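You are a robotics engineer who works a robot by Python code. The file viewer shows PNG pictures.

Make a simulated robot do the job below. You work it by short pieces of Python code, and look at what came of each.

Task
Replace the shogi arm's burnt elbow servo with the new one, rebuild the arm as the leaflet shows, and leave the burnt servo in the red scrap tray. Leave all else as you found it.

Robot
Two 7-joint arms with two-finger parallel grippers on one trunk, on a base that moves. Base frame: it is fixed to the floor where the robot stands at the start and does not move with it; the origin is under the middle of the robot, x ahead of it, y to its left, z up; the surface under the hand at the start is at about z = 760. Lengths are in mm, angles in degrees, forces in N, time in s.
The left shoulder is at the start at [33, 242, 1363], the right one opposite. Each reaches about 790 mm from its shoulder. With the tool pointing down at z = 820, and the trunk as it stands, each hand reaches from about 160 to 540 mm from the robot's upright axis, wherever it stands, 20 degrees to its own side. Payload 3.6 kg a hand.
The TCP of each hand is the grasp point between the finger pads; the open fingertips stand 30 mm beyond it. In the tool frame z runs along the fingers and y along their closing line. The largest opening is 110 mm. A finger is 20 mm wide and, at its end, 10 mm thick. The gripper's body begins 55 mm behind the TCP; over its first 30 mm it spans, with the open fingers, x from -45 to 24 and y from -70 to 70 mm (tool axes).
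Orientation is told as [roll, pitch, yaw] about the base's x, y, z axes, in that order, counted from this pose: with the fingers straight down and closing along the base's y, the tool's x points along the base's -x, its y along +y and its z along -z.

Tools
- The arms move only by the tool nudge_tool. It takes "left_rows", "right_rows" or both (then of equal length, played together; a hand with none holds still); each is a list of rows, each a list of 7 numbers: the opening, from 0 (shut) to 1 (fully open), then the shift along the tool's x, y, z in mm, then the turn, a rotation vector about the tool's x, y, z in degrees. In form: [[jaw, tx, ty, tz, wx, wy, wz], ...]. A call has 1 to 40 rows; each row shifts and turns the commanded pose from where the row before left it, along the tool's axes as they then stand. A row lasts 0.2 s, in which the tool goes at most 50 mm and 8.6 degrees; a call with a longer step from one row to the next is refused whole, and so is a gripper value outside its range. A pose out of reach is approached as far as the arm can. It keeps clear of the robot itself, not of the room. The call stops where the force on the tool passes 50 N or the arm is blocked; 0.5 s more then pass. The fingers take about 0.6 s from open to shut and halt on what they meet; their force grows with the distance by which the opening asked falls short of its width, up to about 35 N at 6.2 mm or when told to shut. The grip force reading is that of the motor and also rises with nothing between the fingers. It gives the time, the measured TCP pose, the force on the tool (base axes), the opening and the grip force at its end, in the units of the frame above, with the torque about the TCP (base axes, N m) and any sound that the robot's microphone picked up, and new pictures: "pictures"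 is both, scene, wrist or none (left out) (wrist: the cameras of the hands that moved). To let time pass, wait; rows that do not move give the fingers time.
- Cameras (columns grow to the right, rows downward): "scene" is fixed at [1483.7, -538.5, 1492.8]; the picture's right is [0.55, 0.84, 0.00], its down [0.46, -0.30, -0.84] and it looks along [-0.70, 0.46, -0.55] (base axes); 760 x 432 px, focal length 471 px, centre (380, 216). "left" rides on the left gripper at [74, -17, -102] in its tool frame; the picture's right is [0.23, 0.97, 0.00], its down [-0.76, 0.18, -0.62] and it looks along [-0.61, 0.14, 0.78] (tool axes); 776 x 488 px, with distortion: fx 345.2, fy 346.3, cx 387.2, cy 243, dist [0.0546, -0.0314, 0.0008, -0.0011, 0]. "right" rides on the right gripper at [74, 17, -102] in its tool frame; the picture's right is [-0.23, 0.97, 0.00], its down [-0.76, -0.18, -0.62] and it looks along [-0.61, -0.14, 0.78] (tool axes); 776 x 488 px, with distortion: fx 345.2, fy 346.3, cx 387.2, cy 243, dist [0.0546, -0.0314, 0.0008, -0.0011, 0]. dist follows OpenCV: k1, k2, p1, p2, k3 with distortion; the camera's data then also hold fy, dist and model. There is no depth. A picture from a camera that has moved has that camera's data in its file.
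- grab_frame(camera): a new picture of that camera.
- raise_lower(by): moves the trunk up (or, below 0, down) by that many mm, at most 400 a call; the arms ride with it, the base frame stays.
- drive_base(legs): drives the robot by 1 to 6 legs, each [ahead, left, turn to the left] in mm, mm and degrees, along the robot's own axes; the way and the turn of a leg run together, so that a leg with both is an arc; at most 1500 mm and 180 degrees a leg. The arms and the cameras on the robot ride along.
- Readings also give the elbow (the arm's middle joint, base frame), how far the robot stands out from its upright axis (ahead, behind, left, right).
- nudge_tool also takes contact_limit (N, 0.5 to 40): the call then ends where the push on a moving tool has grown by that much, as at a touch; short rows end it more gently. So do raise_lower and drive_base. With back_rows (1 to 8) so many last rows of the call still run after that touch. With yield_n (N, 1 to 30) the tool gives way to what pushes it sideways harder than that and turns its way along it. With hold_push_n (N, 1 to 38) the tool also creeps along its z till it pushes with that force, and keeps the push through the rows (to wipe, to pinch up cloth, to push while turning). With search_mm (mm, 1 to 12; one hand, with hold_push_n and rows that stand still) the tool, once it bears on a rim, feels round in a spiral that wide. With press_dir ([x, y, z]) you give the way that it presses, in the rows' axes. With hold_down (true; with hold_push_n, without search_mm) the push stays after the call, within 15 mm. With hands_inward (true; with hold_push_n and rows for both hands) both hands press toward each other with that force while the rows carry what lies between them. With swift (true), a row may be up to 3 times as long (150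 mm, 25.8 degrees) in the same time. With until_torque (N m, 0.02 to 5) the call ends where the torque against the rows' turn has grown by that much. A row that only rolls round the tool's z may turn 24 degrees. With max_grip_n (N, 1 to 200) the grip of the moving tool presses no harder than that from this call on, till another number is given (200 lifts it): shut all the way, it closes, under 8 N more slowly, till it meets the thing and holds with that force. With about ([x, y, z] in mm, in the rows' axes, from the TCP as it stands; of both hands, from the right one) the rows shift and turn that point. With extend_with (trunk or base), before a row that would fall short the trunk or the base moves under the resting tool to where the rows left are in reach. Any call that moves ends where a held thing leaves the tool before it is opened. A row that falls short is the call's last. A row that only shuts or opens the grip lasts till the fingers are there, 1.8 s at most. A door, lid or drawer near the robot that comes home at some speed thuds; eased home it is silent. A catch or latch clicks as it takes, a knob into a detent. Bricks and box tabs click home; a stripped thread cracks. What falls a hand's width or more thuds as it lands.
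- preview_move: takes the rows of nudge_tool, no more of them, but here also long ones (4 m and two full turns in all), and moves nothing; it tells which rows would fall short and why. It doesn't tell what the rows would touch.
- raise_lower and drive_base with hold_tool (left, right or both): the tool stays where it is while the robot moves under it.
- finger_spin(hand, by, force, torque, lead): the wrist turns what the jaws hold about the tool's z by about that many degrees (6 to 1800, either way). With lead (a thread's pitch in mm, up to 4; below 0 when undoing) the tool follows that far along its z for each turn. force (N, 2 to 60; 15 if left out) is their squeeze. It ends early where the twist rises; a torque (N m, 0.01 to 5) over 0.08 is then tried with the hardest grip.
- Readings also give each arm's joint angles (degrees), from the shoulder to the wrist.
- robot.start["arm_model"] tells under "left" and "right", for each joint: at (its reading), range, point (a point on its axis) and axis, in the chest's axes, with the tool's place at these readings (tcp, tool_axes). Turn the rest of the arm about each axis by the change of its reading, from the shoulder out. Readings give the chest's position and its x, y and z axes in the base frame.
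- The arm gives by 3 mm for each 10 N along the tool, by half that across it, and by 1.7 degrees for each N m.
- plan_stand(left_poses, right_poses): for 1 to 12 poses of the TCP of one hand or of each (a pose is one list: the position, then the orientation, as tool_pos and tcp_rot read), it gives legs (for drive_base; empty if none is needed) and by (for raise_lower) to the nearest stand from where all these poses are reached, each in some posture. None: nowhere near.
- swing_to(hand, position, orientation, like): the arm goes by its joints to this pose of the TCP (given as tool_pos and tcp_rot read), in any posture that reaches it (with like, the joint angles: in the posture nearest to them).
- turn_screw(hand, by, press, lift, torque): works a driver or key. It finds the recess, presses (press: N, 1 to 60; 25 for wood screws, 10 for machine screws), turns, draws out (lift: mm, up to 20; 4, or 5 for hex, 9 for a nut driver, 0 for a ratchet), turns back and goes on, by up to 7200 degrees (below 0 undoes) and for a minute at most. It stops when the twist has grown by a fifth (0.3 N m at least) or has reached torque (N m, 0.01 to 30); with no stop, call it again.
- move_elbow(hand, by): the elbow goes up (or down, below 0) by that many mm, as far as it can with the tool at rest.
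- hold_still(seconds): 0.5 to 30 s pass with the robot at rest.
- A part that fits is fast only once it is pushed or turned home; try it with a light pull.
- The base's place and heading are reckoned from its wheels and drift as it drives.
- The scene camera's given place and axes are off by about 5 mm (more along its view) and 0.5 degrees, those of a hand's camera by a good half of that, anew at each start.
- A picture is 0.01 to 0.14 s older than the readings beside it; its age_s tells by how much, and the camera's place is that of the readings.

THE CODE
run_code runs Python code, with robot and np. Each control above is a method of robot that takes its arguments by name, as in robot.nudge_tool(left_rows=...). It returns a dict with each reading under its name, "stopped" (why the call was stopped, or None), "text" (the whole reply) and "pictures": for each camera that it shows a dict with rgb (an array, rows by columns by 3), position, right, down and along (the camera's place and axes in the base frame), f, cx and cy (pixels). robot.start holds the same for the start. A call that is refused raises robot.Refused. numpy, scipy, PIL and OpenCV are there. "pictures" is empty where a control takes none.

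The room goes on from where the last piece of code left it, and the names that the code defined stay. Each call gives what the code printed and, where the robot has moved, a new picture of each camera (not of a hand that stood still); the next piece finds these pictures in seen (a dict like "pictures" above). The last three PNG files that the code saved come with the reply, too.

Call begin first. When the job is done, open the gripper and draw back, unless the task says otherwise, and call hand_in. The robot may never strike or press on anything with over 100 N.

Request:
begin()

```text
The code runs in /workdir/runs/start0.
t: 0.0
left_tool_pos: [454.7, 343.1, 1138.3]
left_tcp_rot: [0.0, 0.1, 0.0]
left_force: [0.6, 0.5, 0.2]
left_torque: [0.01, 0.02, 0.04]
left_finger_gap: 110.1
left_grip_force: 0.0
left_joint angles: [57.7, -23.5, 48.9, 98.9, 51.2, 158.6, 54.4]
left_elbow: [284.3, 137.5, 1214.8]
right_tool_pos: [444.0, -67.9, 1175.9]
right_tcp_rot: [0.0, 0.1, 0.0]
right_force: [0.7, -0.8, -0.4]
right_torque: [-0.02, 0.02, -0.03]
right_finger_gap: 110.1
right_grip_force: 0.1
right_joint angles: [100.6, 22.1, -100.3, 96.0, -113.0, 98.8, -137.5]
right_elbow: [331.4, -333.3, 1403.5]
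trunk travel left (down, up): [-477.0, 286.0]
robot x, y, heading: [-0.9, -0.6, 0.1]
stands out: [514.0, 270.0, 414.0, 397.0]
chest position: [13.2, 0.5, 1363.5]
chest axes: [[0.9993, 0.0, -0.0361], [0.0, 1.0, 0.0], [0.0361, 0.0, 0.9993]]
at 0 s; pictures: scene, right, left
```

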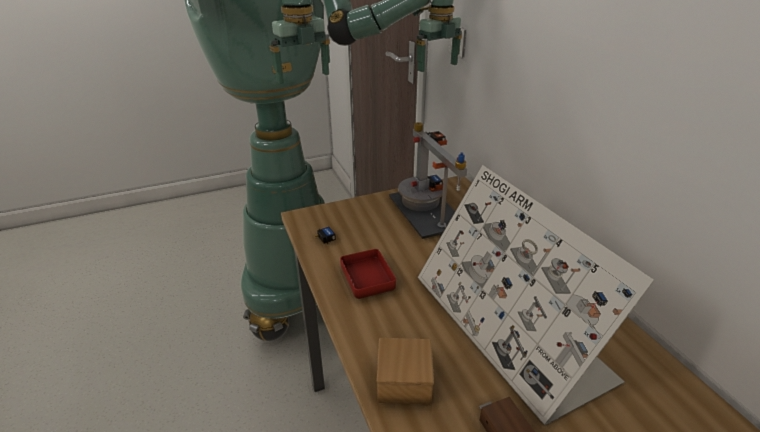

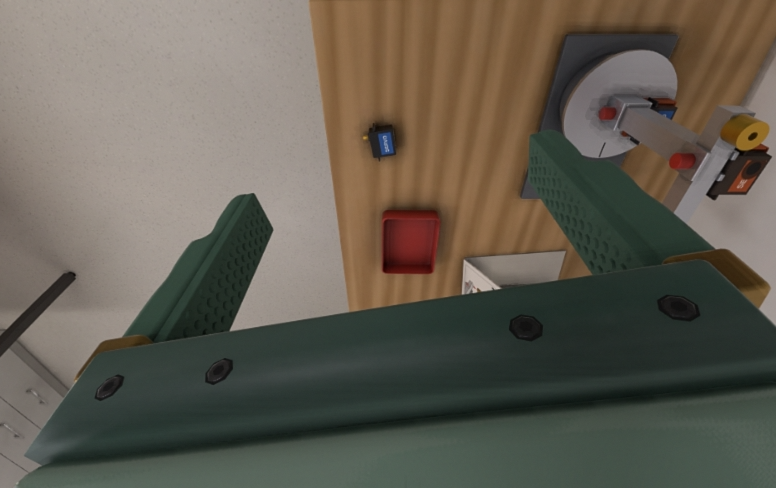

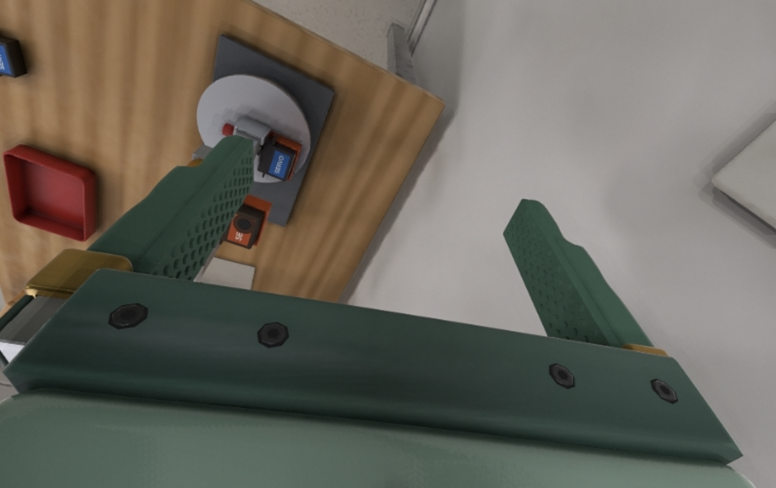

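```python
from PIL import Image
import cv2, json
print(robot.start.keys())
print(robot.start['arm_model'])
for k,v in robot.start['pictures'].items():
    print(k,{a:b for a,b in v.items() if a!='rgb'})
def crop(p,box,s,name):
    im=Image.fromarray(np.array(p['rgb'] if isinstance(p,dict) else p)).crop(box)
    im=im.resize((int(im.width*s),int(im.height*s)),Image.BICUBIC); im.save(name)
P=robot.start['pictures']
crop(P['scene'],(400,150,670,432),4,'a.png')
crop(P['scene'],(370,100,500,250),7,'b.png')
crop(P['right'],(500,10,776,230),4,'c.png')
```

```text
dict_keys(['stopped', 'text', 't', 'left_tool_pos', 'left_tcp_rot', 'left_force', 'left_torque', 'left_finger_gap', 'left_grip_force', 'left_joint angles', 'left_elbow', 'right_tool_pos', 'right_tcp_rot', 'right_force', 'right_torque', 'right_finger_gap', 'right_grip_force', 'right_joint angles', 'right_elbow', 'trunk travel left (down, up)', 'robot x, y, heading', 'stands out', 'chest position', 'chest axes', 'pictures', 'arm_model'])
{'left': {'at': [57.71, -23.49, 48.92, 98.85, 51.25, 158.56, 54.36], 'range': [[-66.0, 170.0], [-23.0, 147.0], [-147.0, 147.0], [2.0, 144.0], [-164.0, 164.0], [-164.0, 164.0], [-172.0, 172.0]], 'point': [[19.3, 173.7, 0.2], [19.3, 241.7, 0.2], [91.9, 204.4, -45.6], [278.9, 137.5, -141.0], [348.1, 197.7, -110.3], [441.7, 343.5, -19.1], [443.8, 343.5, -74.1]], 'axis': [[0.0, -1.0, 0.0], [0.5338, 0.0, 0.8456], [-0.7756, 0.3985, 0.4895], [0.1809, -0.6027, 0.7772], [-0.4782, -0.7444, -0.466], [-0.7215, -0.5049, 0.4738], [-0.0368, -0.0004, 0.9993]], 'slides': [False, False, False, False, False, False, False], 'tcp': [448.7, 343.6, -209.0], 'tool_axes': [[-0.9993, -0.0003, -0.0368], [-0.0003, 1.0, 0.0004], [0.0368, 0.0004, -0.9993]]}, 'right': {'at': [100.61, 22.07, -100.33, 96.01, -113.01, 98.76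, -137.55], 'range': [[-66.0, 170.0], [-23.0, 147.0], [-147.0, 147.0], [2.0, 144.0], [-164.0, 164.0], [-164.0, 164.0], [-172.0, 172.0]], 'point': [[19.3, -173.7, 0.2], [19.3, -241.7, 0.2], [104.6, -276.9, 16.2], [315.1, -332.3, 50.4], [370.2, -253.3, 43.5], [428.7, -68.0, 19.0], [430.7, -68.0, -36.0]], 'axis': [[0.0, -1.0, 0.0], [0.1845, 0.0, -0.9828], [0.9108, -0.3757, 0.171], [-0.1153, 0.1661, 0.9793], [0.2988, 0.9461, -0.1253], [-0.5666, 0.6386, -0.5207], [0.0357, 0.0001, -0.9994]], 'slides': [False, False, False, False, False, False, False], 'tcp': [435.5, -68.0, -170.9], 'tool_axes': [[-0.9994, -0.0005, -0.0357], [-0.0005, 1.0, 0.0001], [0.0357, 0.0001, -0.9994]]}}
scene {'position': array([1483.7, -538.5, 1492.8]), 'right': array([0.5468, 0.8373, 0.    ]), 'down': array([ 0.4599, -0.3004, -0.8356]), 'along': array([-0.6996,  0.4569, -0.5493]), 'f': 470.7, 'cx': 380.0, 'cy': 216.0, 'age_s': 0.116}
right {'position': array([ 370.7,  -50.7, 1280.3]), 'right': array([ 2.271e-01,  9.739e-01, -1.000e-04]), 'down': array([ 0.7622, -0.1777,  0.6225]), 'along': array([ 0.6061, -0.1415, -0.7826]), 'f': 345.2, 'cx': 387.2, 'cy': 243.0, 'fy': 346.3, 'dist': array([ 0.0546, -0.0314,  0.0008, -0.0011,  0.    ]), 'model': 'radial', 'age_s': 0.115}
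left {'position': array([ 381.1,  327.3, 1239.4]), 'right': array([-2.267e-01,  9.740e-01, -6.000e-04]), 'down': array([0.7618, 0.1777, 0.623 ]), 'along': array([ 0.6069,  0.1408, -0.7822]), 'f': 345.2, 'cx': 387.2, 'cy': 243.0, 'fy': 346.3, 'dist': array([ 0.0546, -0.0314,  0.0008, -0.0011,  0.    ]), 'model': 'radial', 'age_s': 0.126}
at 0 s; pictures: a.png, b.png, c.png
```

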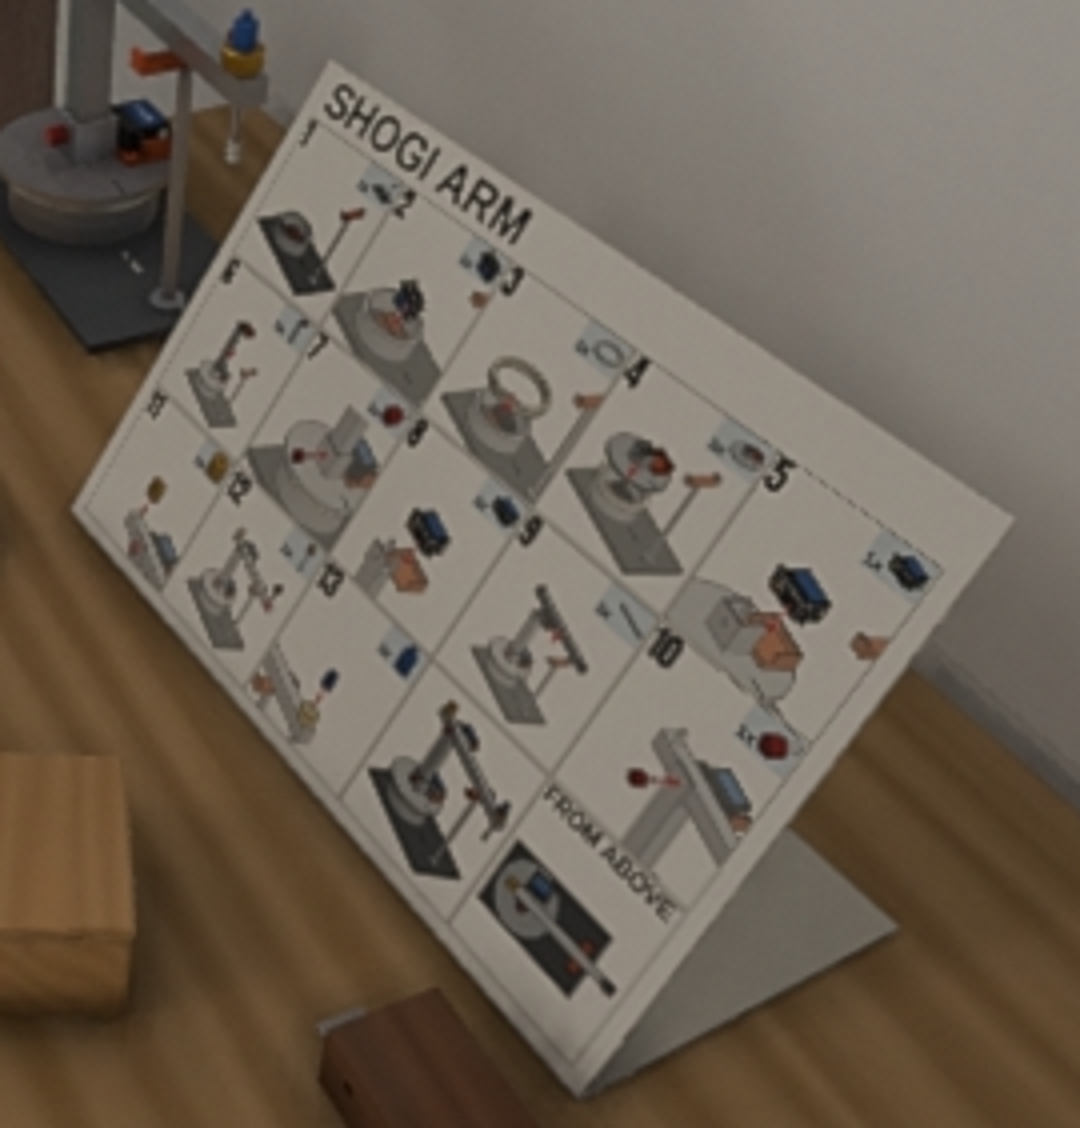

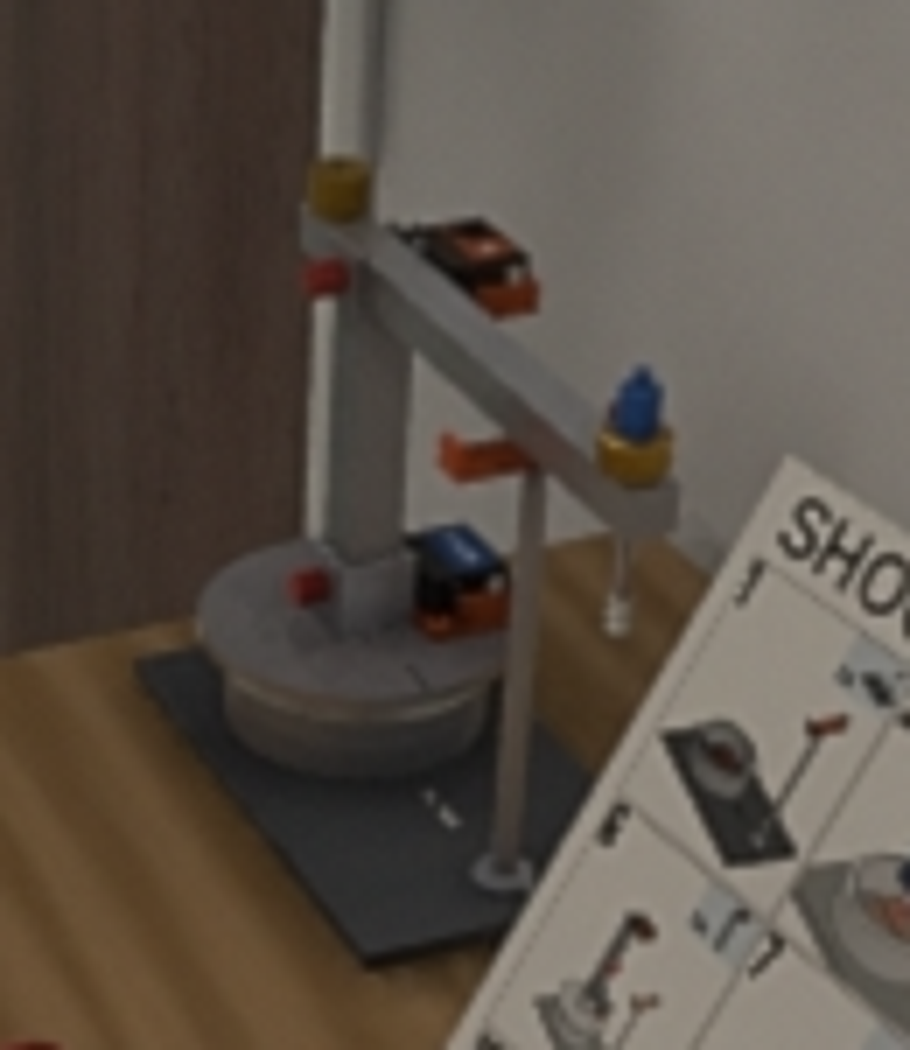

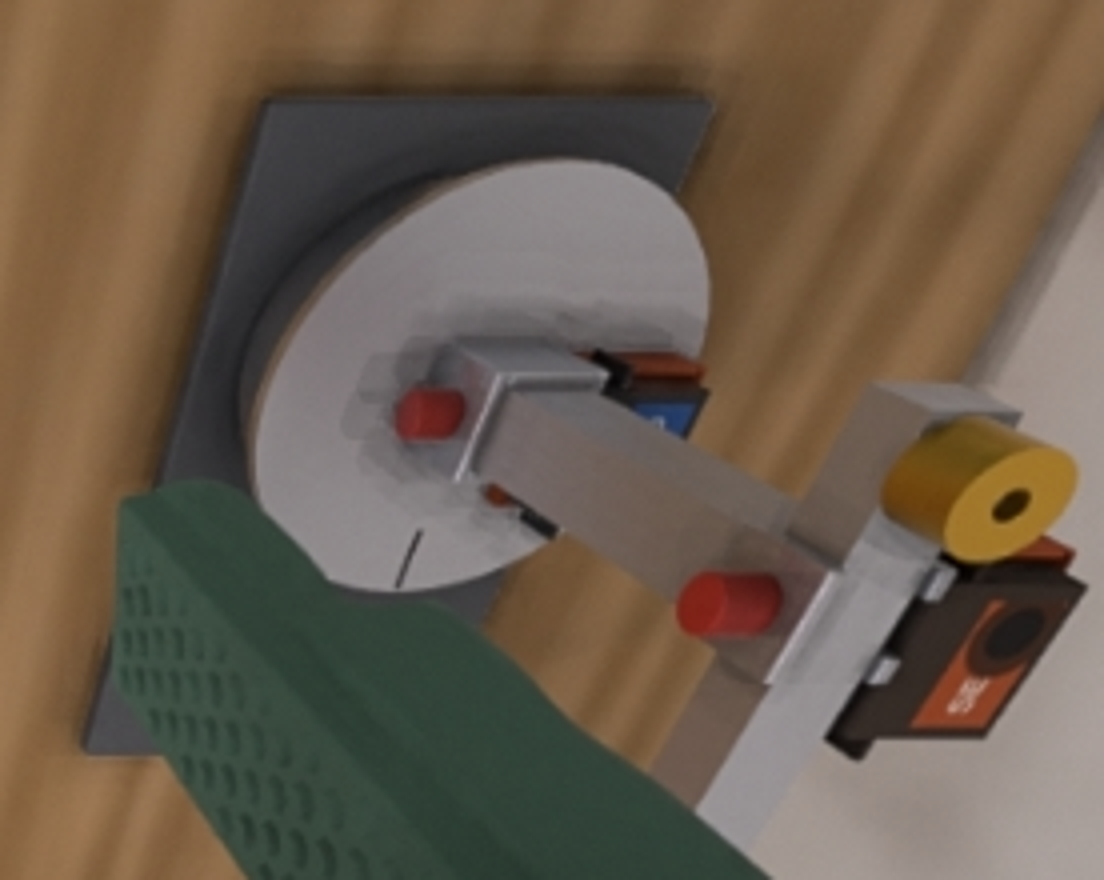

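```python
from scipy.spatial.transform import Rotation as Rot, Slerp
np.set_printoptions(precision=1,suppress=True)
R0=np.diag([-1.,1,-1])
def rpy2R(r): return Rot.from_euler('xyz',r,degrees=True).as_matrix()@R0
def R2rpy(R): return Rot.from_matrix(R@R0.T).as_euler('xyz',degrees=True)
def ray(p,u,v):
    if 'dist' in p:
        K=np.array([[p['f'],0,p['cx']],[0,p['fy'],p['cy']],[0,0,1.]])
        x,y=cv2.undistortPointsIter(np.array([[[u,v]]],float),K,np.array(p['dist'],float),None,None,(3,50,1e-9))[0,0]
    else:
        x,y=(u-p['cx'])/p['f'],(v-p['cy'])/p['f']
    d=np.array(p['right'])*x+np.array(p['down'])*y+np.array(p['along'])
    return np.array(p['position'],float),d/np.linalg.norm(d)
def onz(p,u,v,z):
    o,d=ray(p,u,v); return o+d*(z-o[2])/d[2]
def onplane(p,u,v,p0,n):
    o,d=ray(p,u,v); return o+d*np.dot(np.array(p0)-o,n)/np.dot(d,n)
def proj(p,X):
    X=np.atleast_2d(np.array(X,float))-p['position']
    c=np.stack([X@p['right'],X@p['down'],X@p['along']],1)
    if 'dist' in p:
        K=np.array([[p['f'],0,p['cx']],[0,p['fy'],p['cy']],[0,0,1.]])
        return cv2.projectPoints(c,np.zeros(3),np.zeros(3),K,np.array(p['dist'],float))[0][:,0]
    return c[:,:2]/c[:,2:]*p['f']+[p['cx'],p['cy']]
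def tri(obs):
    A=np.zeros((3,3));b=np.zeros(3)
    for p,u,v in obs:
        o,d=ray(p,u,v);M=np.eye(3)-np.outer(d,d);A+=M;b+=M@o
    X=np.linalg.solve(A,b)
    return X,[np.round(proj(p,X)[0]-[u,v],1) for p,u,v in obs]
S=P['scene'];Rr=P['right'];L=P['left']
print('leaf BL',onz(S,418,278,760),'BR',onz(S,546,424,760), 'back',onz(S,624,381,760))
print('table corner',onz(S,281,212,760),onz(S,370,431,760),onz(L,444,101,760))
print('servo',tri([(S,326,233),(Rr,385,141),(L,5,57)]))
print('tray',onz(S,368,275,765),onz(Rr,410,243,765))
print('yellow top',tri([(S,418.7,123.5),(Rr,752.5,136.5)]))
print('red pin',tri([(S,415.5,140),(Rr,675,162)]))
print('red pin low',tri([(S,413,184),(Rr,603.5,114)]))
print('plate',onz(Rr,567,35,766),onz(Rr,678,35,766),onz(Rr,521,198,766),onz(L,219,36,766),onz(L,334,90,766),onz(L,286,224,766))
print('wood',onz(S,405,355,830),onz(S,505,420,790))
```

```text
leaf BL [822.6   0.4 760. ] BR [1241.5  -44.3  760. ] back [1261.9  145.1  760. ]
table corner [ 377.5 -155.5  760. ] [1089.2 -300.9  760. ] [501.4 432.7 760. ]
servo (array([ 567.6, -101.8,  776. ]), [array([2.4, 0.7]), array([-1.2, -1.2]), array([-5.4, -1.7])])
tray [753.8 -95.7 765. ] [ 779.7 -101.5  765. ]
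yellow top (array([ 540.4,  204.7, 1007.5]), [array([ 0.9, -1. ]), array([-5.3, -1.3])])
red pin (array([570.3, 172.9, 977.8]), [array([ 0.8, -0.8]), array([-3.7, -1. ])])
red pin low (array([570.4, 171.6, 844.5]), [array([ 1. , -0.7]), array([-2.8, -0.7])])
plate [492.8 155.7 766. ] [524.8 293.1 766. ] [725.3 102.1 766. ] [492.  150.8 766. ] [519.4 289.  766. ] [747.3 238.6 766. ]
wood [1038.5 -194.9  830. ] [1209.9 -115.1  790. ]
at 0 s; pictures: none, as the robot has not moved
```

```python
import time
print('leg',onz(Rr,72,275,0),'cab',onz(Rr,0,330,0),onz(Rr,70,385,0))
st=dict(robot.start)
def upd(r,show=True):
    global st
    st.update({k:v for k,v in r.items() if k!='pictures'})
    if r.get('stopped'): print('STOPPED:',r['stopped'])
    for ln in r['text'].split('\n'):
        if any(w in ln.lower() for w in ['sound','click','thud','heard','short','crack']): print('  >>',ln)
    return r
def pose(h): return np.array(st[h+'_tool_pos'],float),rpy2R(st[h+'_tcp_rot'])
def info(h):
    print(h,'pos',np.array(st[h+'_tool_pos']),'rot',np.array(st[h+'_tcp_rot']),'F',np.array(st[h+'_force']),'T',st[h+'_torque'],'gap',st[h+'_finger_gap'],'grip',st[h+'_grip_force'],'t',st['t'])
JAW={'left':1.0,'right':1.0}
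def mkrows(p0,Ra,p1,Rb,jaw,step=35,astep=7):
    rv=Rot.from_matrix(Ra.T@Rb).as_rotvec()
    n=int(max(1,np.ceil(np.linalg.norm(p1-p0)/step),np.ceil(np.degrees(np.linalg.norm(rv))/astep)))
    rows=[];Rc=Ra
    for i in range(n):
        rows.append([float(jaw)]+[float(x) for x in Rc.T@((p1-p0)/n)]+[float(x) for x in np.degrees(rv)/n])
        Rc=Rc@Rot.from_rotvec(rv/n).as_matrix()
    return rows
def move(h,pos=None,R=None,jaw=None,step=35,astep=7,check=True,**kw):
    p0,Ra=pose(h)
    p1=p0 if pos is None else np.array(pos,float)
    Rb=Ra if R is None else (R if np.shape(R)==(3,3) else rpy2R(R))
    if jaw is not None: JAW[h]=jaw
    rows=mkrows(p0,Ra,p1,Rb,JAW[h],step,astep)
    for i in range(0,len(rows),40):
        r=upd(robot.nudge_tool(**{h+'_rows':rows[i:i+40]},**kw))
        if r['stopped']: break
    return r
def prev(h,pos,R,frm=None):
    p0,Ra=pose(h)
    Rb=R if np.shape(R)==(3,3) else rpy2R(R)
    rows=mkrows(p0,Ra,np.array(pos,float),Rb,JAW[h],45,8)
    r=robot.preview_move(**{h+'_rows':rows[:40]})
    print(r['text']); return r
def grab(c):
    r=robot.grab_frame(camera=c); return r['pictures'][c]
r=prev('right',[444,-200,1200],[-35,0,-0])
```

```text
leg [ 1202.7 -1853.7     0. ] cab [ 1475.7 -2596.7     0. ] [ 2065.1 -2647.5     0. ]
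every row is in reach
at 0 s; pictures: scene
```

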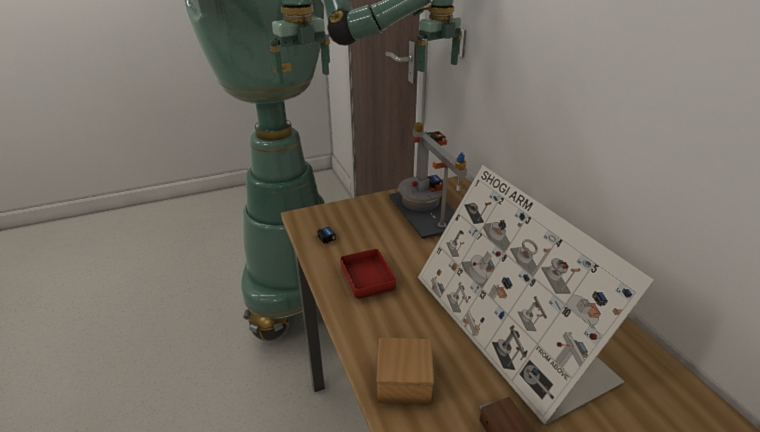

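```python
r=upd(robot.drive_base(legs=[[-80,0,0],[0,-750,0]]))
print(r['text'])
```

```text
t: 5.5
left_tool_pos: [379.3, -393.1, 1136.1]
left_tcp_rot: [-0.1, 0.0, -1.0]
left_force: [-0.4, 0.7, -0.5]
left_torque: [0.02, -0.03, 0.0]
left_finger_gap: 110.1
left_grip_force: 0.0
left_joint angles: [57.7, -23.5, 48.9, 98.9, 51.3, 158.5, 54.4]
left_elbow: [209.0, -596.2, 1210.3]
right_tool_pos: [362.0, -804.6, 1176.5]
right_tcp_rot: [0.0, 0.1, -1.0]
right_force: [-0.9, -1.3, -0.5]
right_torque: [-0.04, 0.0, -0.03]
right_finger_gap: 110.1
right_grip_force: 0.2
right_joint angles: [100.6, 22.1, -100.3, 96.0, -113.0, 98.7, -137.6]
right_elbow: [245.5, -1066.7, 1399.2]
trunk travel left (down, up): [-477.0, 286.0]
robot x, y, heading: [-84.8, -729.4, -1.1]
stands out: [514.0, 301.0, 414.0, 396.0]
chest position: [-66.7, -728.1, 1363.8]
chest axes: [[0.9992, -0.018, -0.0361], [0.018, 0.9998, -0.0006], [0.0361, -0.0001, 0.9993]]
at 6 s; pictures: scene, right, left
```

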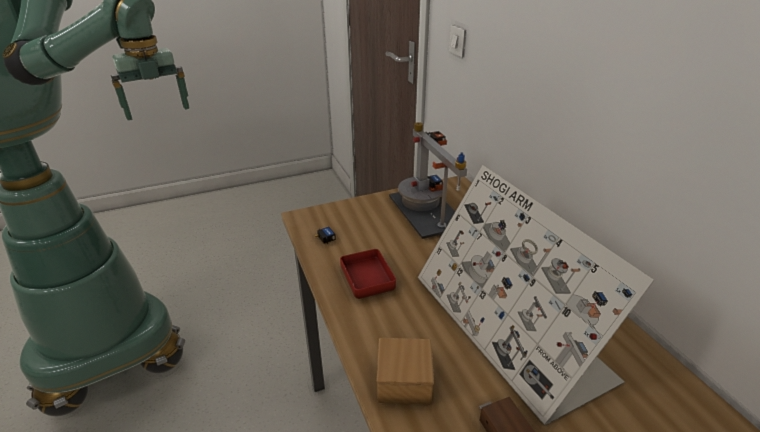

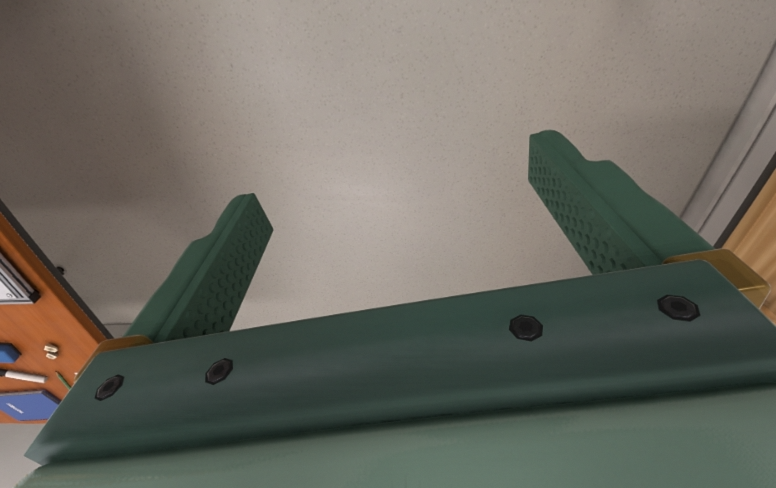

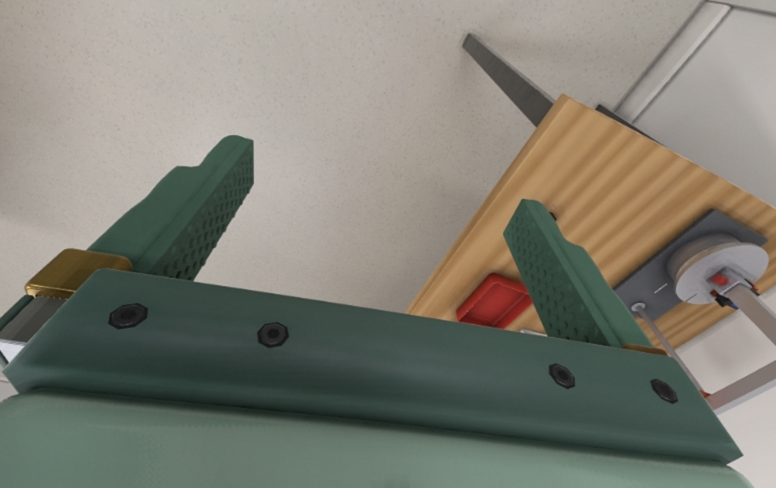

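```python
p=seen['right']
for z in (720,760):
    print(onz(p,0,200,z),onz(p,110,335,z),onz(p,0,422,z))
print(onz(p,60,270,0))
p=seen['left']
print(onz(p,562,95,760),onz(p,408,313,760),onz(p,775,205,760),onz(p,467,38,0))
```

```text
[  445.5 -1561.9   720. ] [  835.1 -1649.8   720. ] [ 1150.3 -2366.6   720. ]
[  434.2 -1506.4   760. ] [  796. -1588.   760.] [ 1088.7 -2253.5   760. ]
[ 1043.6 -2631.9     0. ]
[ 390.7 -156.6  760. ] [ 855.4 -246.6  760. ] [473.  264.7 760. ] [ 431.9 -130.     0. ]
at 6 s; pictures: none, as the robot has not moved
```

```python
r=upd(robot.drive_base(legs=[[850,0,0],[0,0,79]]))
print(r['text'])
```

```text
t: 19.9
left_tool_pos: [533.9, -225.6, 1138.3]
left_tcp_rot: [0.0, -0.1, 76.6]
left_force: [-0.8, 0.3, 0.2]
left_torque: [-0.01, 0.01, -0.01]
left_finger_gap: 110.1
left_grip_force: 0.0
left_joint angles: [57.7, -23.5, 48.9, 98.9, 51.3, 158.6, 54.4]
left_elbow: [695.7, -438.6, 1213.3]
right_tool_pos: [933.3, -332.8, 1175.6]
right_tcp_rot: [0.0, 0.1, 76.6]
right_force: [0.1, 0.5, 0.4]
right_torque: [0.06, 0.02, 0.02]
right_finger_gap: 110.1
right_grip_force: 0.1
right_joint angles: [100.6, 22.1, -100.4, 96.0, -113.0, 98.8, -137.6]
right_elbow: [1163.8, -502.9, 1404.6]
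trunk travel left (down, up): [-477.0, 286.0]
robot x, y, heading: [763.1, -748.7, 76.8]
stands out: [514.0, 275.0, 413.0, 397.0]
chest position: [767.6, -735.0, 1362.6]
chest axes: [[0.2301, 0.9725, -0.0362], [-0.9731, 0.2303, 0.0003], [0.0086, 0.0351, 0.9993]]
at 20 s; pictures: scene, right, left
```

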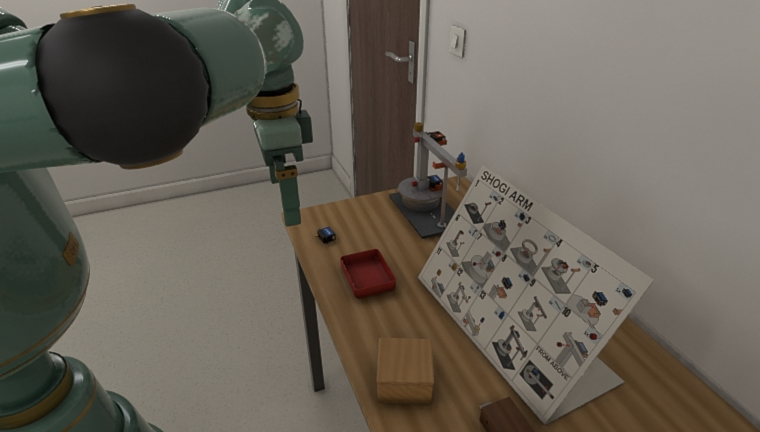

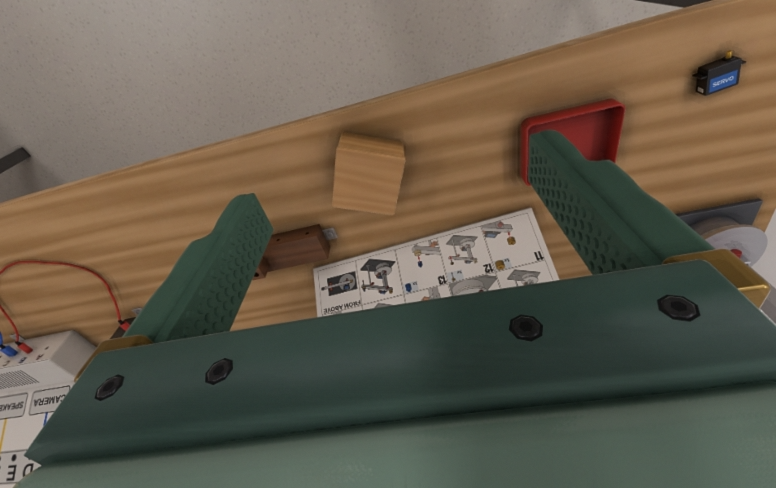

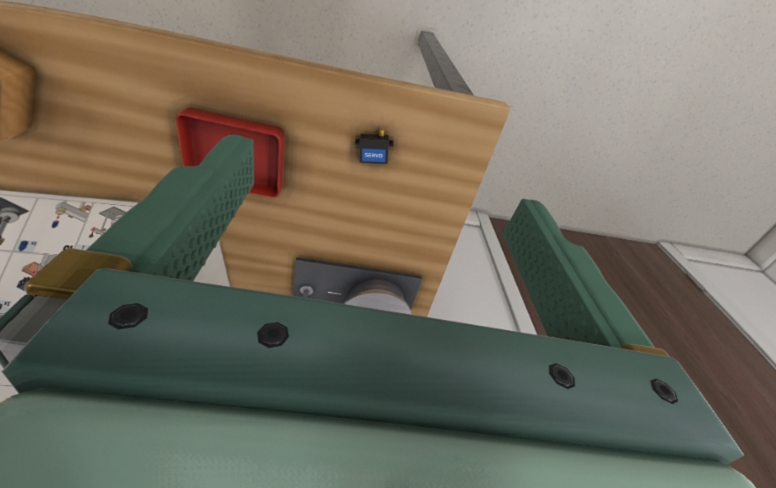

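```python
from scipy.optimize import least_squares
BL=onz(S,418,278,762);BR=onz(S,546,424,762)
eu=(BR-BL)/np.linalg.norm(BR-BL); ev=np.cross([0,0,1],eu)
def f(x):
    up=np.cos(x[0])*np.array([0,0,1])+np.sin(x[0])*ev
    return np.r_[proj(S,BL+up*x[1])[0]-[483,165],proj(S,BR+up*x[1])[0]-[654,279]]
s=least_squares(f,[0.4,300]);print(np.degrees(s.x[0]),s.x[1],s.fun)
lup=np.cos(s.x[0])*np.array([0,0,1])+np.sin(s.x[0])*ev; ln_=np.cross(eu,lup); LH=s.x[1]
print(BL,BR,lup,ln_)
CAM={'right':np.array([74,17,-102.]),'left':np.array([74,-17,-102.])}
def lookpose(h,target,rpy,dist,ang=22):
    R=rpy2R(rpy) if np.shape(rpy)!=(3,3) else rpy
    a=np.radians(ang); sy=-1 if h=='right' else 1
    d=R@np.array([-np.sin(a)*0.974,sy*np.sin(a)*0.227,np.cos(a)])
    return np.array(target)-d*dist-R@CAM[h],R
C=(BL+BR)/2+lup*LH/2
pp,RR=lookpose('right',C,[0,-35,84],330); print(pp)
r=prev('right',pp,RR)
```

```text
29.516657577060187 301.71010275085456 [-0.7  0.   0.6  0.2]
[824.4  -1.  762. ] [1242.2  -45.7  762. ] [0.1 0.5 0.9] [-0.1 -0.9  0.5]
[1014.  -102.5 1033.7]
every row is in reach
at 20 s; pictures: scene
```

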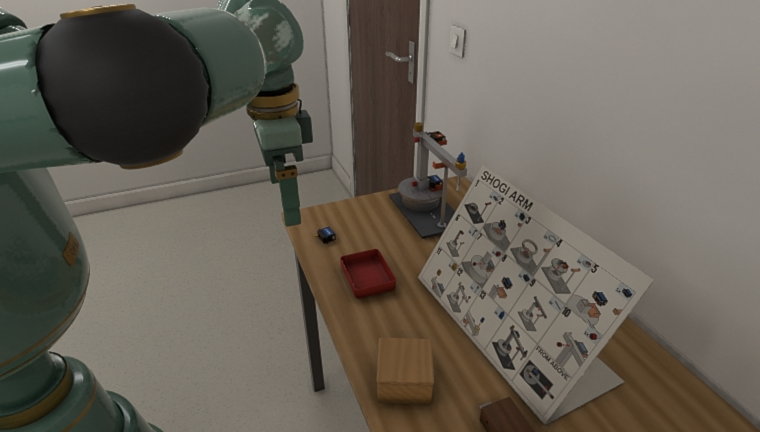

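```python
r=move('right',pp,RR);info('right')
def rect(p,o,ex,ey,w,h,s,name=None):
    # plane patch: origin top-left o, ex right, ey down
    xs,ys=np.meshgrid(np.arange(int(w*s))/s,np.arange(int(h*s))/s)
    X=o+xs[...,None]*ex+ys[...,None]*ey
    uv=projf(p,X.reshape(-1,3)).reshape(xs.shape+(2,)).astype(np.float32)
    im=cv2.remap(np.ascontiguousarray(p['rgb']),uv[...,0],uv[...,1],cv2.INTER_CUBIC)
    if name: Image.fromarray(im).save(name)
    return im
def projf(p,X):
    X=np.atleast_2d(np.array(X,float))-p['position']
    z=X@p['along'];x=X@p['right']/z;y=X@p['down']/z
    if 'dist' in p:
        k1,k2,p1,p2,k3=p['dist'];r2=np.minimum(x*x+y*y,3);g=1+k1*r2+k2*r2*r2
        x,y=x*g+2*p1*x*y+p2*(r2+2*x*x),y*g+p1*(r2+2*y*y)+2*p2*x*y
        return np.stack([x*p['f']+p['cx'],y*p['fy']+p['cy']],1)
    return np.stack([x*p['f']+p['cx'],y*p['f']+p['cy']],1)
p=grab('right')
rect(p,BL+lup*(LH+20)-eu*20,eu,-lup,460,340,3,'a.png');
```

```text
right pos [1014.6 -103.5 1036.8] rot [  0.2 -34.8  83.8] F [ 0.5 -0.3  0.6] T [0.0, 0.01, 0.04] gap 110.1 grip 0.0 t 22.4
at 22 s; pictures: scene, right, a.png
```

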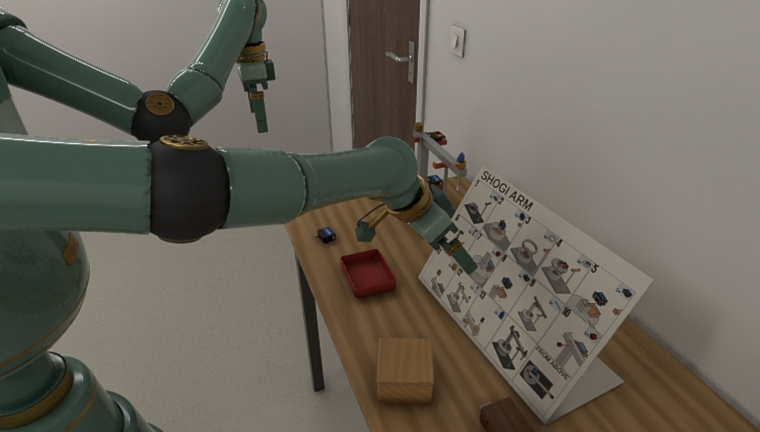

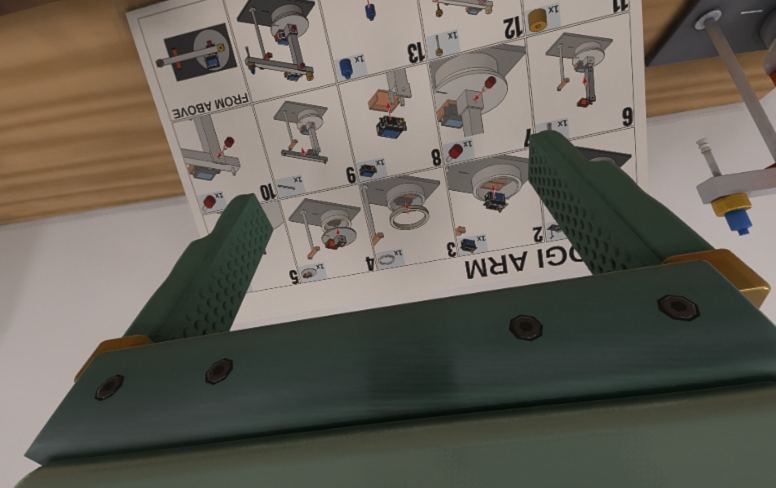

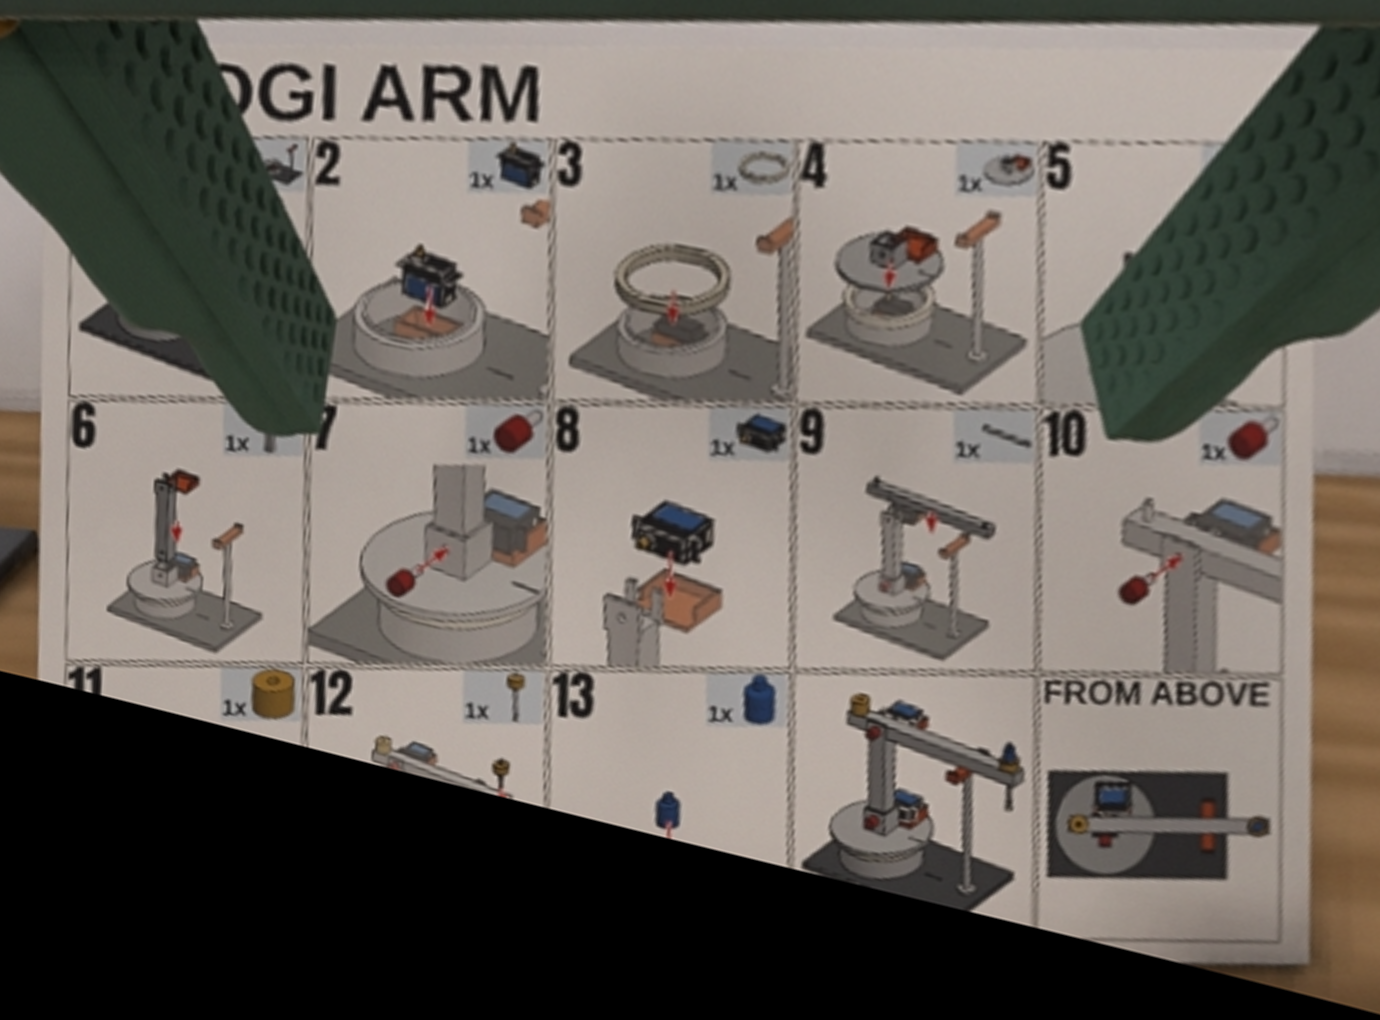

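```python
r=upd(robot.drive_base(legs=[[90,-60,0]]))
r=upd(robot.raise_lower(by=-60))
info('right');info('left');print(st['robot x, y, heading'],st['chest position'])
def LP(a,b): return BL+eu*a+lup*(LH-b)
LV={}
for nm,(a,b) in {'8_9':(235,158),'10':(340,165)}.items():
    pp,RR=lookpose('right',LP(a,b),[0,-35,84],195,24)
    print(pp, 'tip clear',np.dot(pp+RR[:,2]*30-BL,ln_))
    prev('right',pp,RR)
```

```text
right pos [1092.3  -33.   978.3] rot [  0.2 -34.9  84. ] F [ 0.8 -0.4 -0.3] T [-0.02, 0.02, 0.0] gap 110.1 grip 0.0 t 25.6
left pos [ 611.9 -155.1 1077.9] rot [ 0.  -0.1 76.6] F [ 0.1 -0.2  0.5] T [0.03, -0.01, -0.01] gap 110.1 grip 0.1 t 25.6
[841.8, -676.1, 76.6] [848.0, -656.2, 1306.0]
[1059.7   -1.6  947.6] tip clear 43.05268774040523
right hand would fall short: row 2 (row 2: the arm is stretched; short by 18.0 mm and 0.0 degrees; the last pose is in reach with the trunk moved by -150.0 mm; with extend_with the robot looks for a place from which the rows are in reach)
[1163.8  -16.2  941.5] tip clear 43.052687740405226
right hand would fall short: row 2 (row 2: joint 7 at its end (1 is at the shoulder); short by 10.0 mm and 0.0 degrees; the last pose is in reach with the trunk moved by -100.0 mm; with extend_with the robot looks for a place from which the rows are in reach)
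at 26 s; pictures: scene, right, left
```

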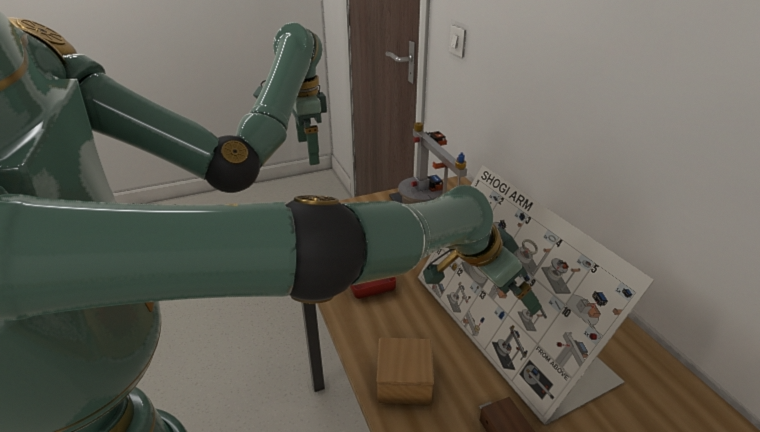

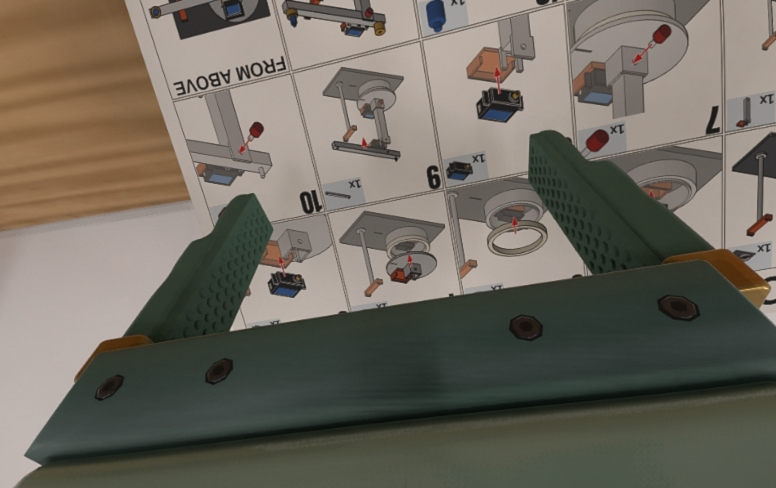

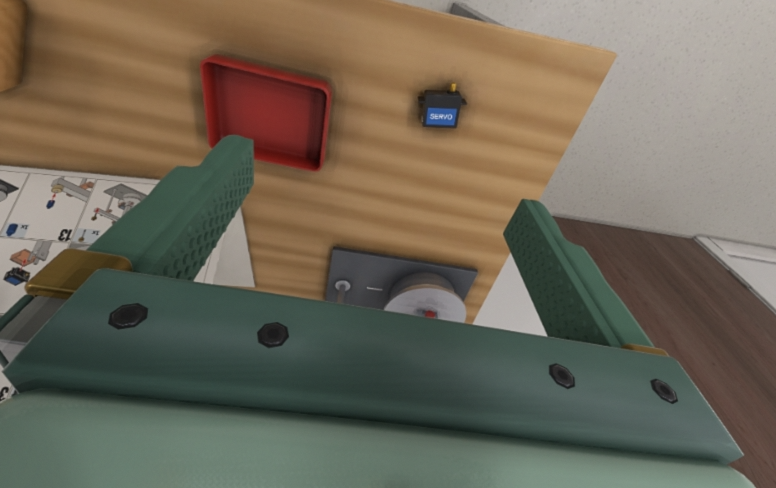

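```python
r=upd(robot.raise_lower(by=-130,hold_tool='right'))
info('right');info('left')
def leafview(nm,a,b,w=170,h=100,dist=195,pitch=-35,s=7):
    pp,RR=lookpose('right',LP(a,b),[0,pitch,84],dist,24)
    r=move('right',pp,RR,step=25);info('right')
    p=grab('right');LV[nm]=p
    rect(p,LP(a-w/2,b-h/2),eu,-lup,w,h,s,nm+'.png')
leafview('a',240,158)
leafview('b',345,165)
```

```text
right pos [1091.2  -32.5  977. ] rot [  0.2 -34.9  84. ] F [ 0.   0.1 -0.5] T [0.02, 0.01, -0.02] gap 110.1 grip 0.0 t 28.2
left pos [ 615.8 -143.   911.3] rot [ 0.3  5.2 76.7] F [ 0.1 -0.3  0.1] T [0.0, 0.04, 0.02] gap 110.1 grip 0.0 t 28.2
right pos [1067.2   -3.   946.8] rot [  0.3 -34.9  84.1] F [0.1 0.5 1. ] T [0.0, 0.0, -0.02] gap 110.1 grip 0.1 t 29.1
right pos [1167.9  -17.5  943.8] rot [  0.1 -34.9  83.6] F [ 0.8  0.7 -0.1] T [0.03, 0.0, -0.03] gap 110.1 grip 0.1 t 30.5
at 30 s; pictures: scene, right, left, a.png, b.png
```

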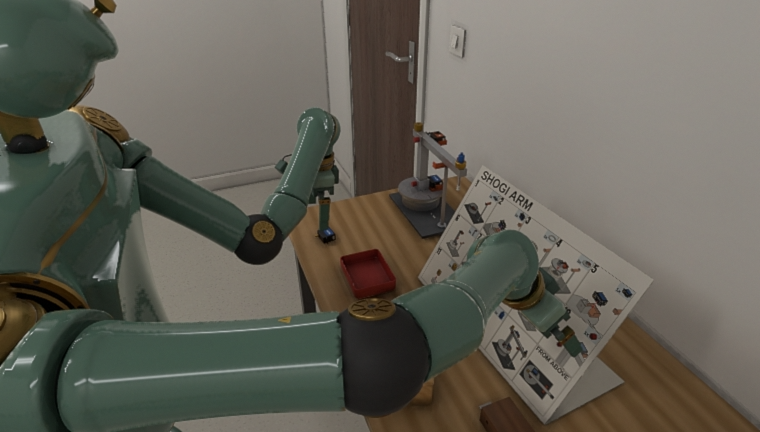

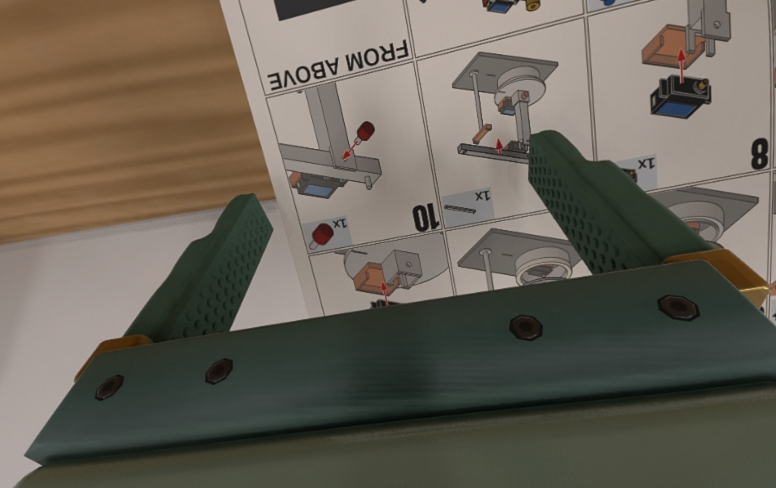

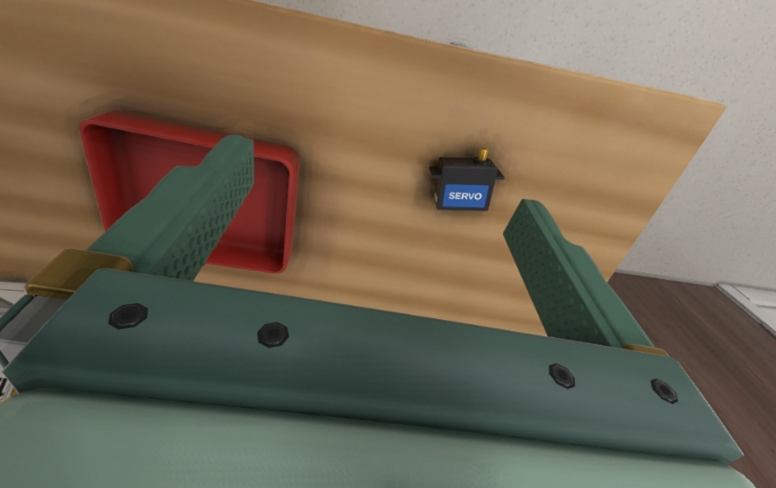

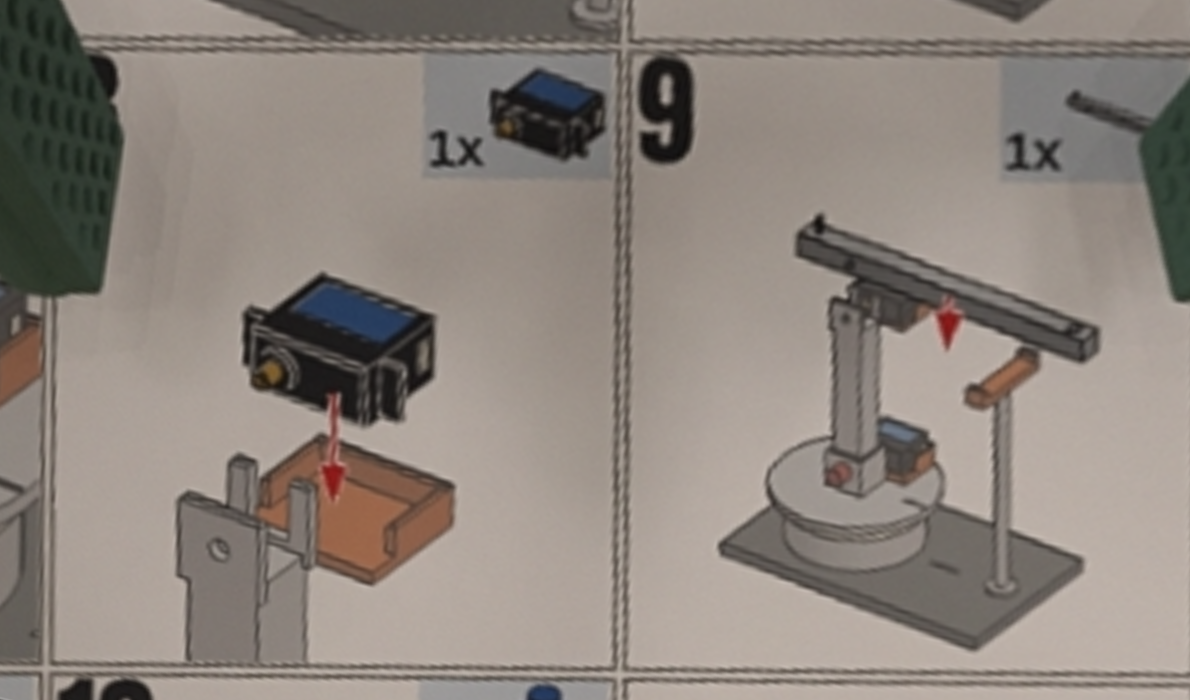

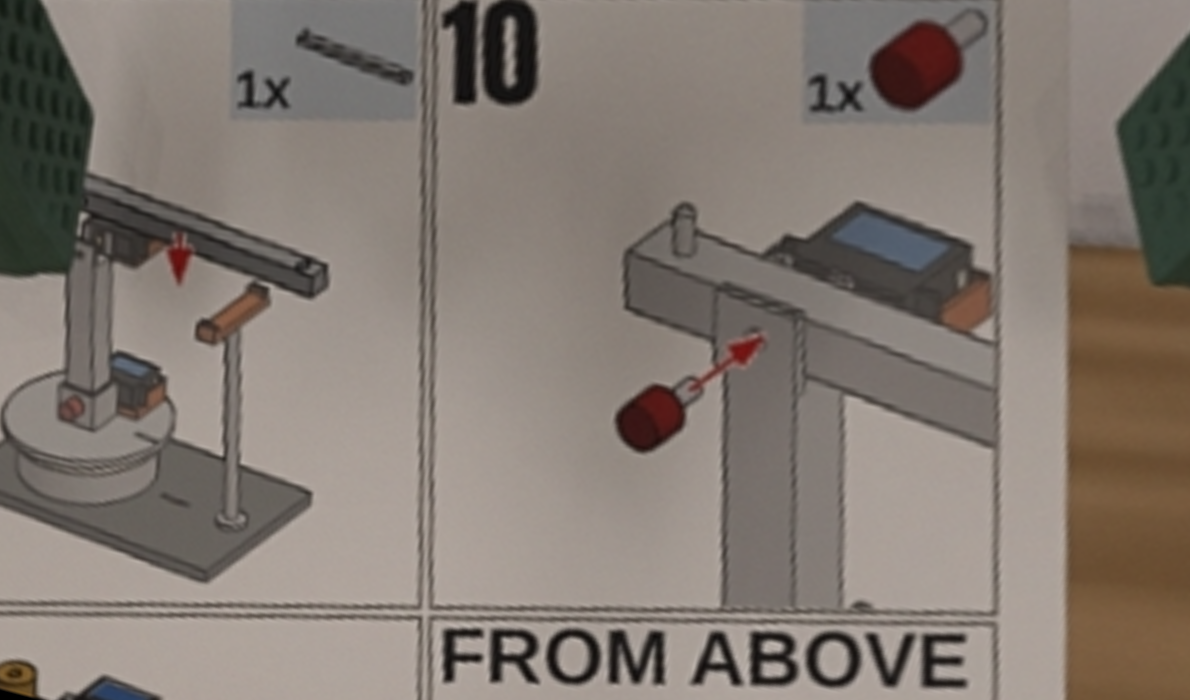

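```python
leafview('a',325,245,pitch=-27)
leafview('b',190,245,pitch=-27)
leafview('c',85,245,pitch=-27)
```

```text
right pos [1144.6  -42.3  876.3] rot [ -0.3 -27.4  84.3] F [-0.4 -0.2  0.3] T [0.01, 0.0, 0.0] gap 110.1 grip 0.1 t 31.5
right pos [1012.   -30.8  878. ] rot [ -0.1 -26.8  84. ] F [ 0.  -0.4 -0.1] T [0.04, 0.01, -0.02] gap 110.1 grip 0.1 t 33.3
right pos [906.4 -20.7 878.2] rot [ -0.2 -26.9  84. ] F [-0.7 -0.5  0.8] T [-0.02, -0.02, 0.01] gap 110.1 grip 0.1 t 35.4
at 35 s; pictures: scene, right, a.png, b.png, c.png
```

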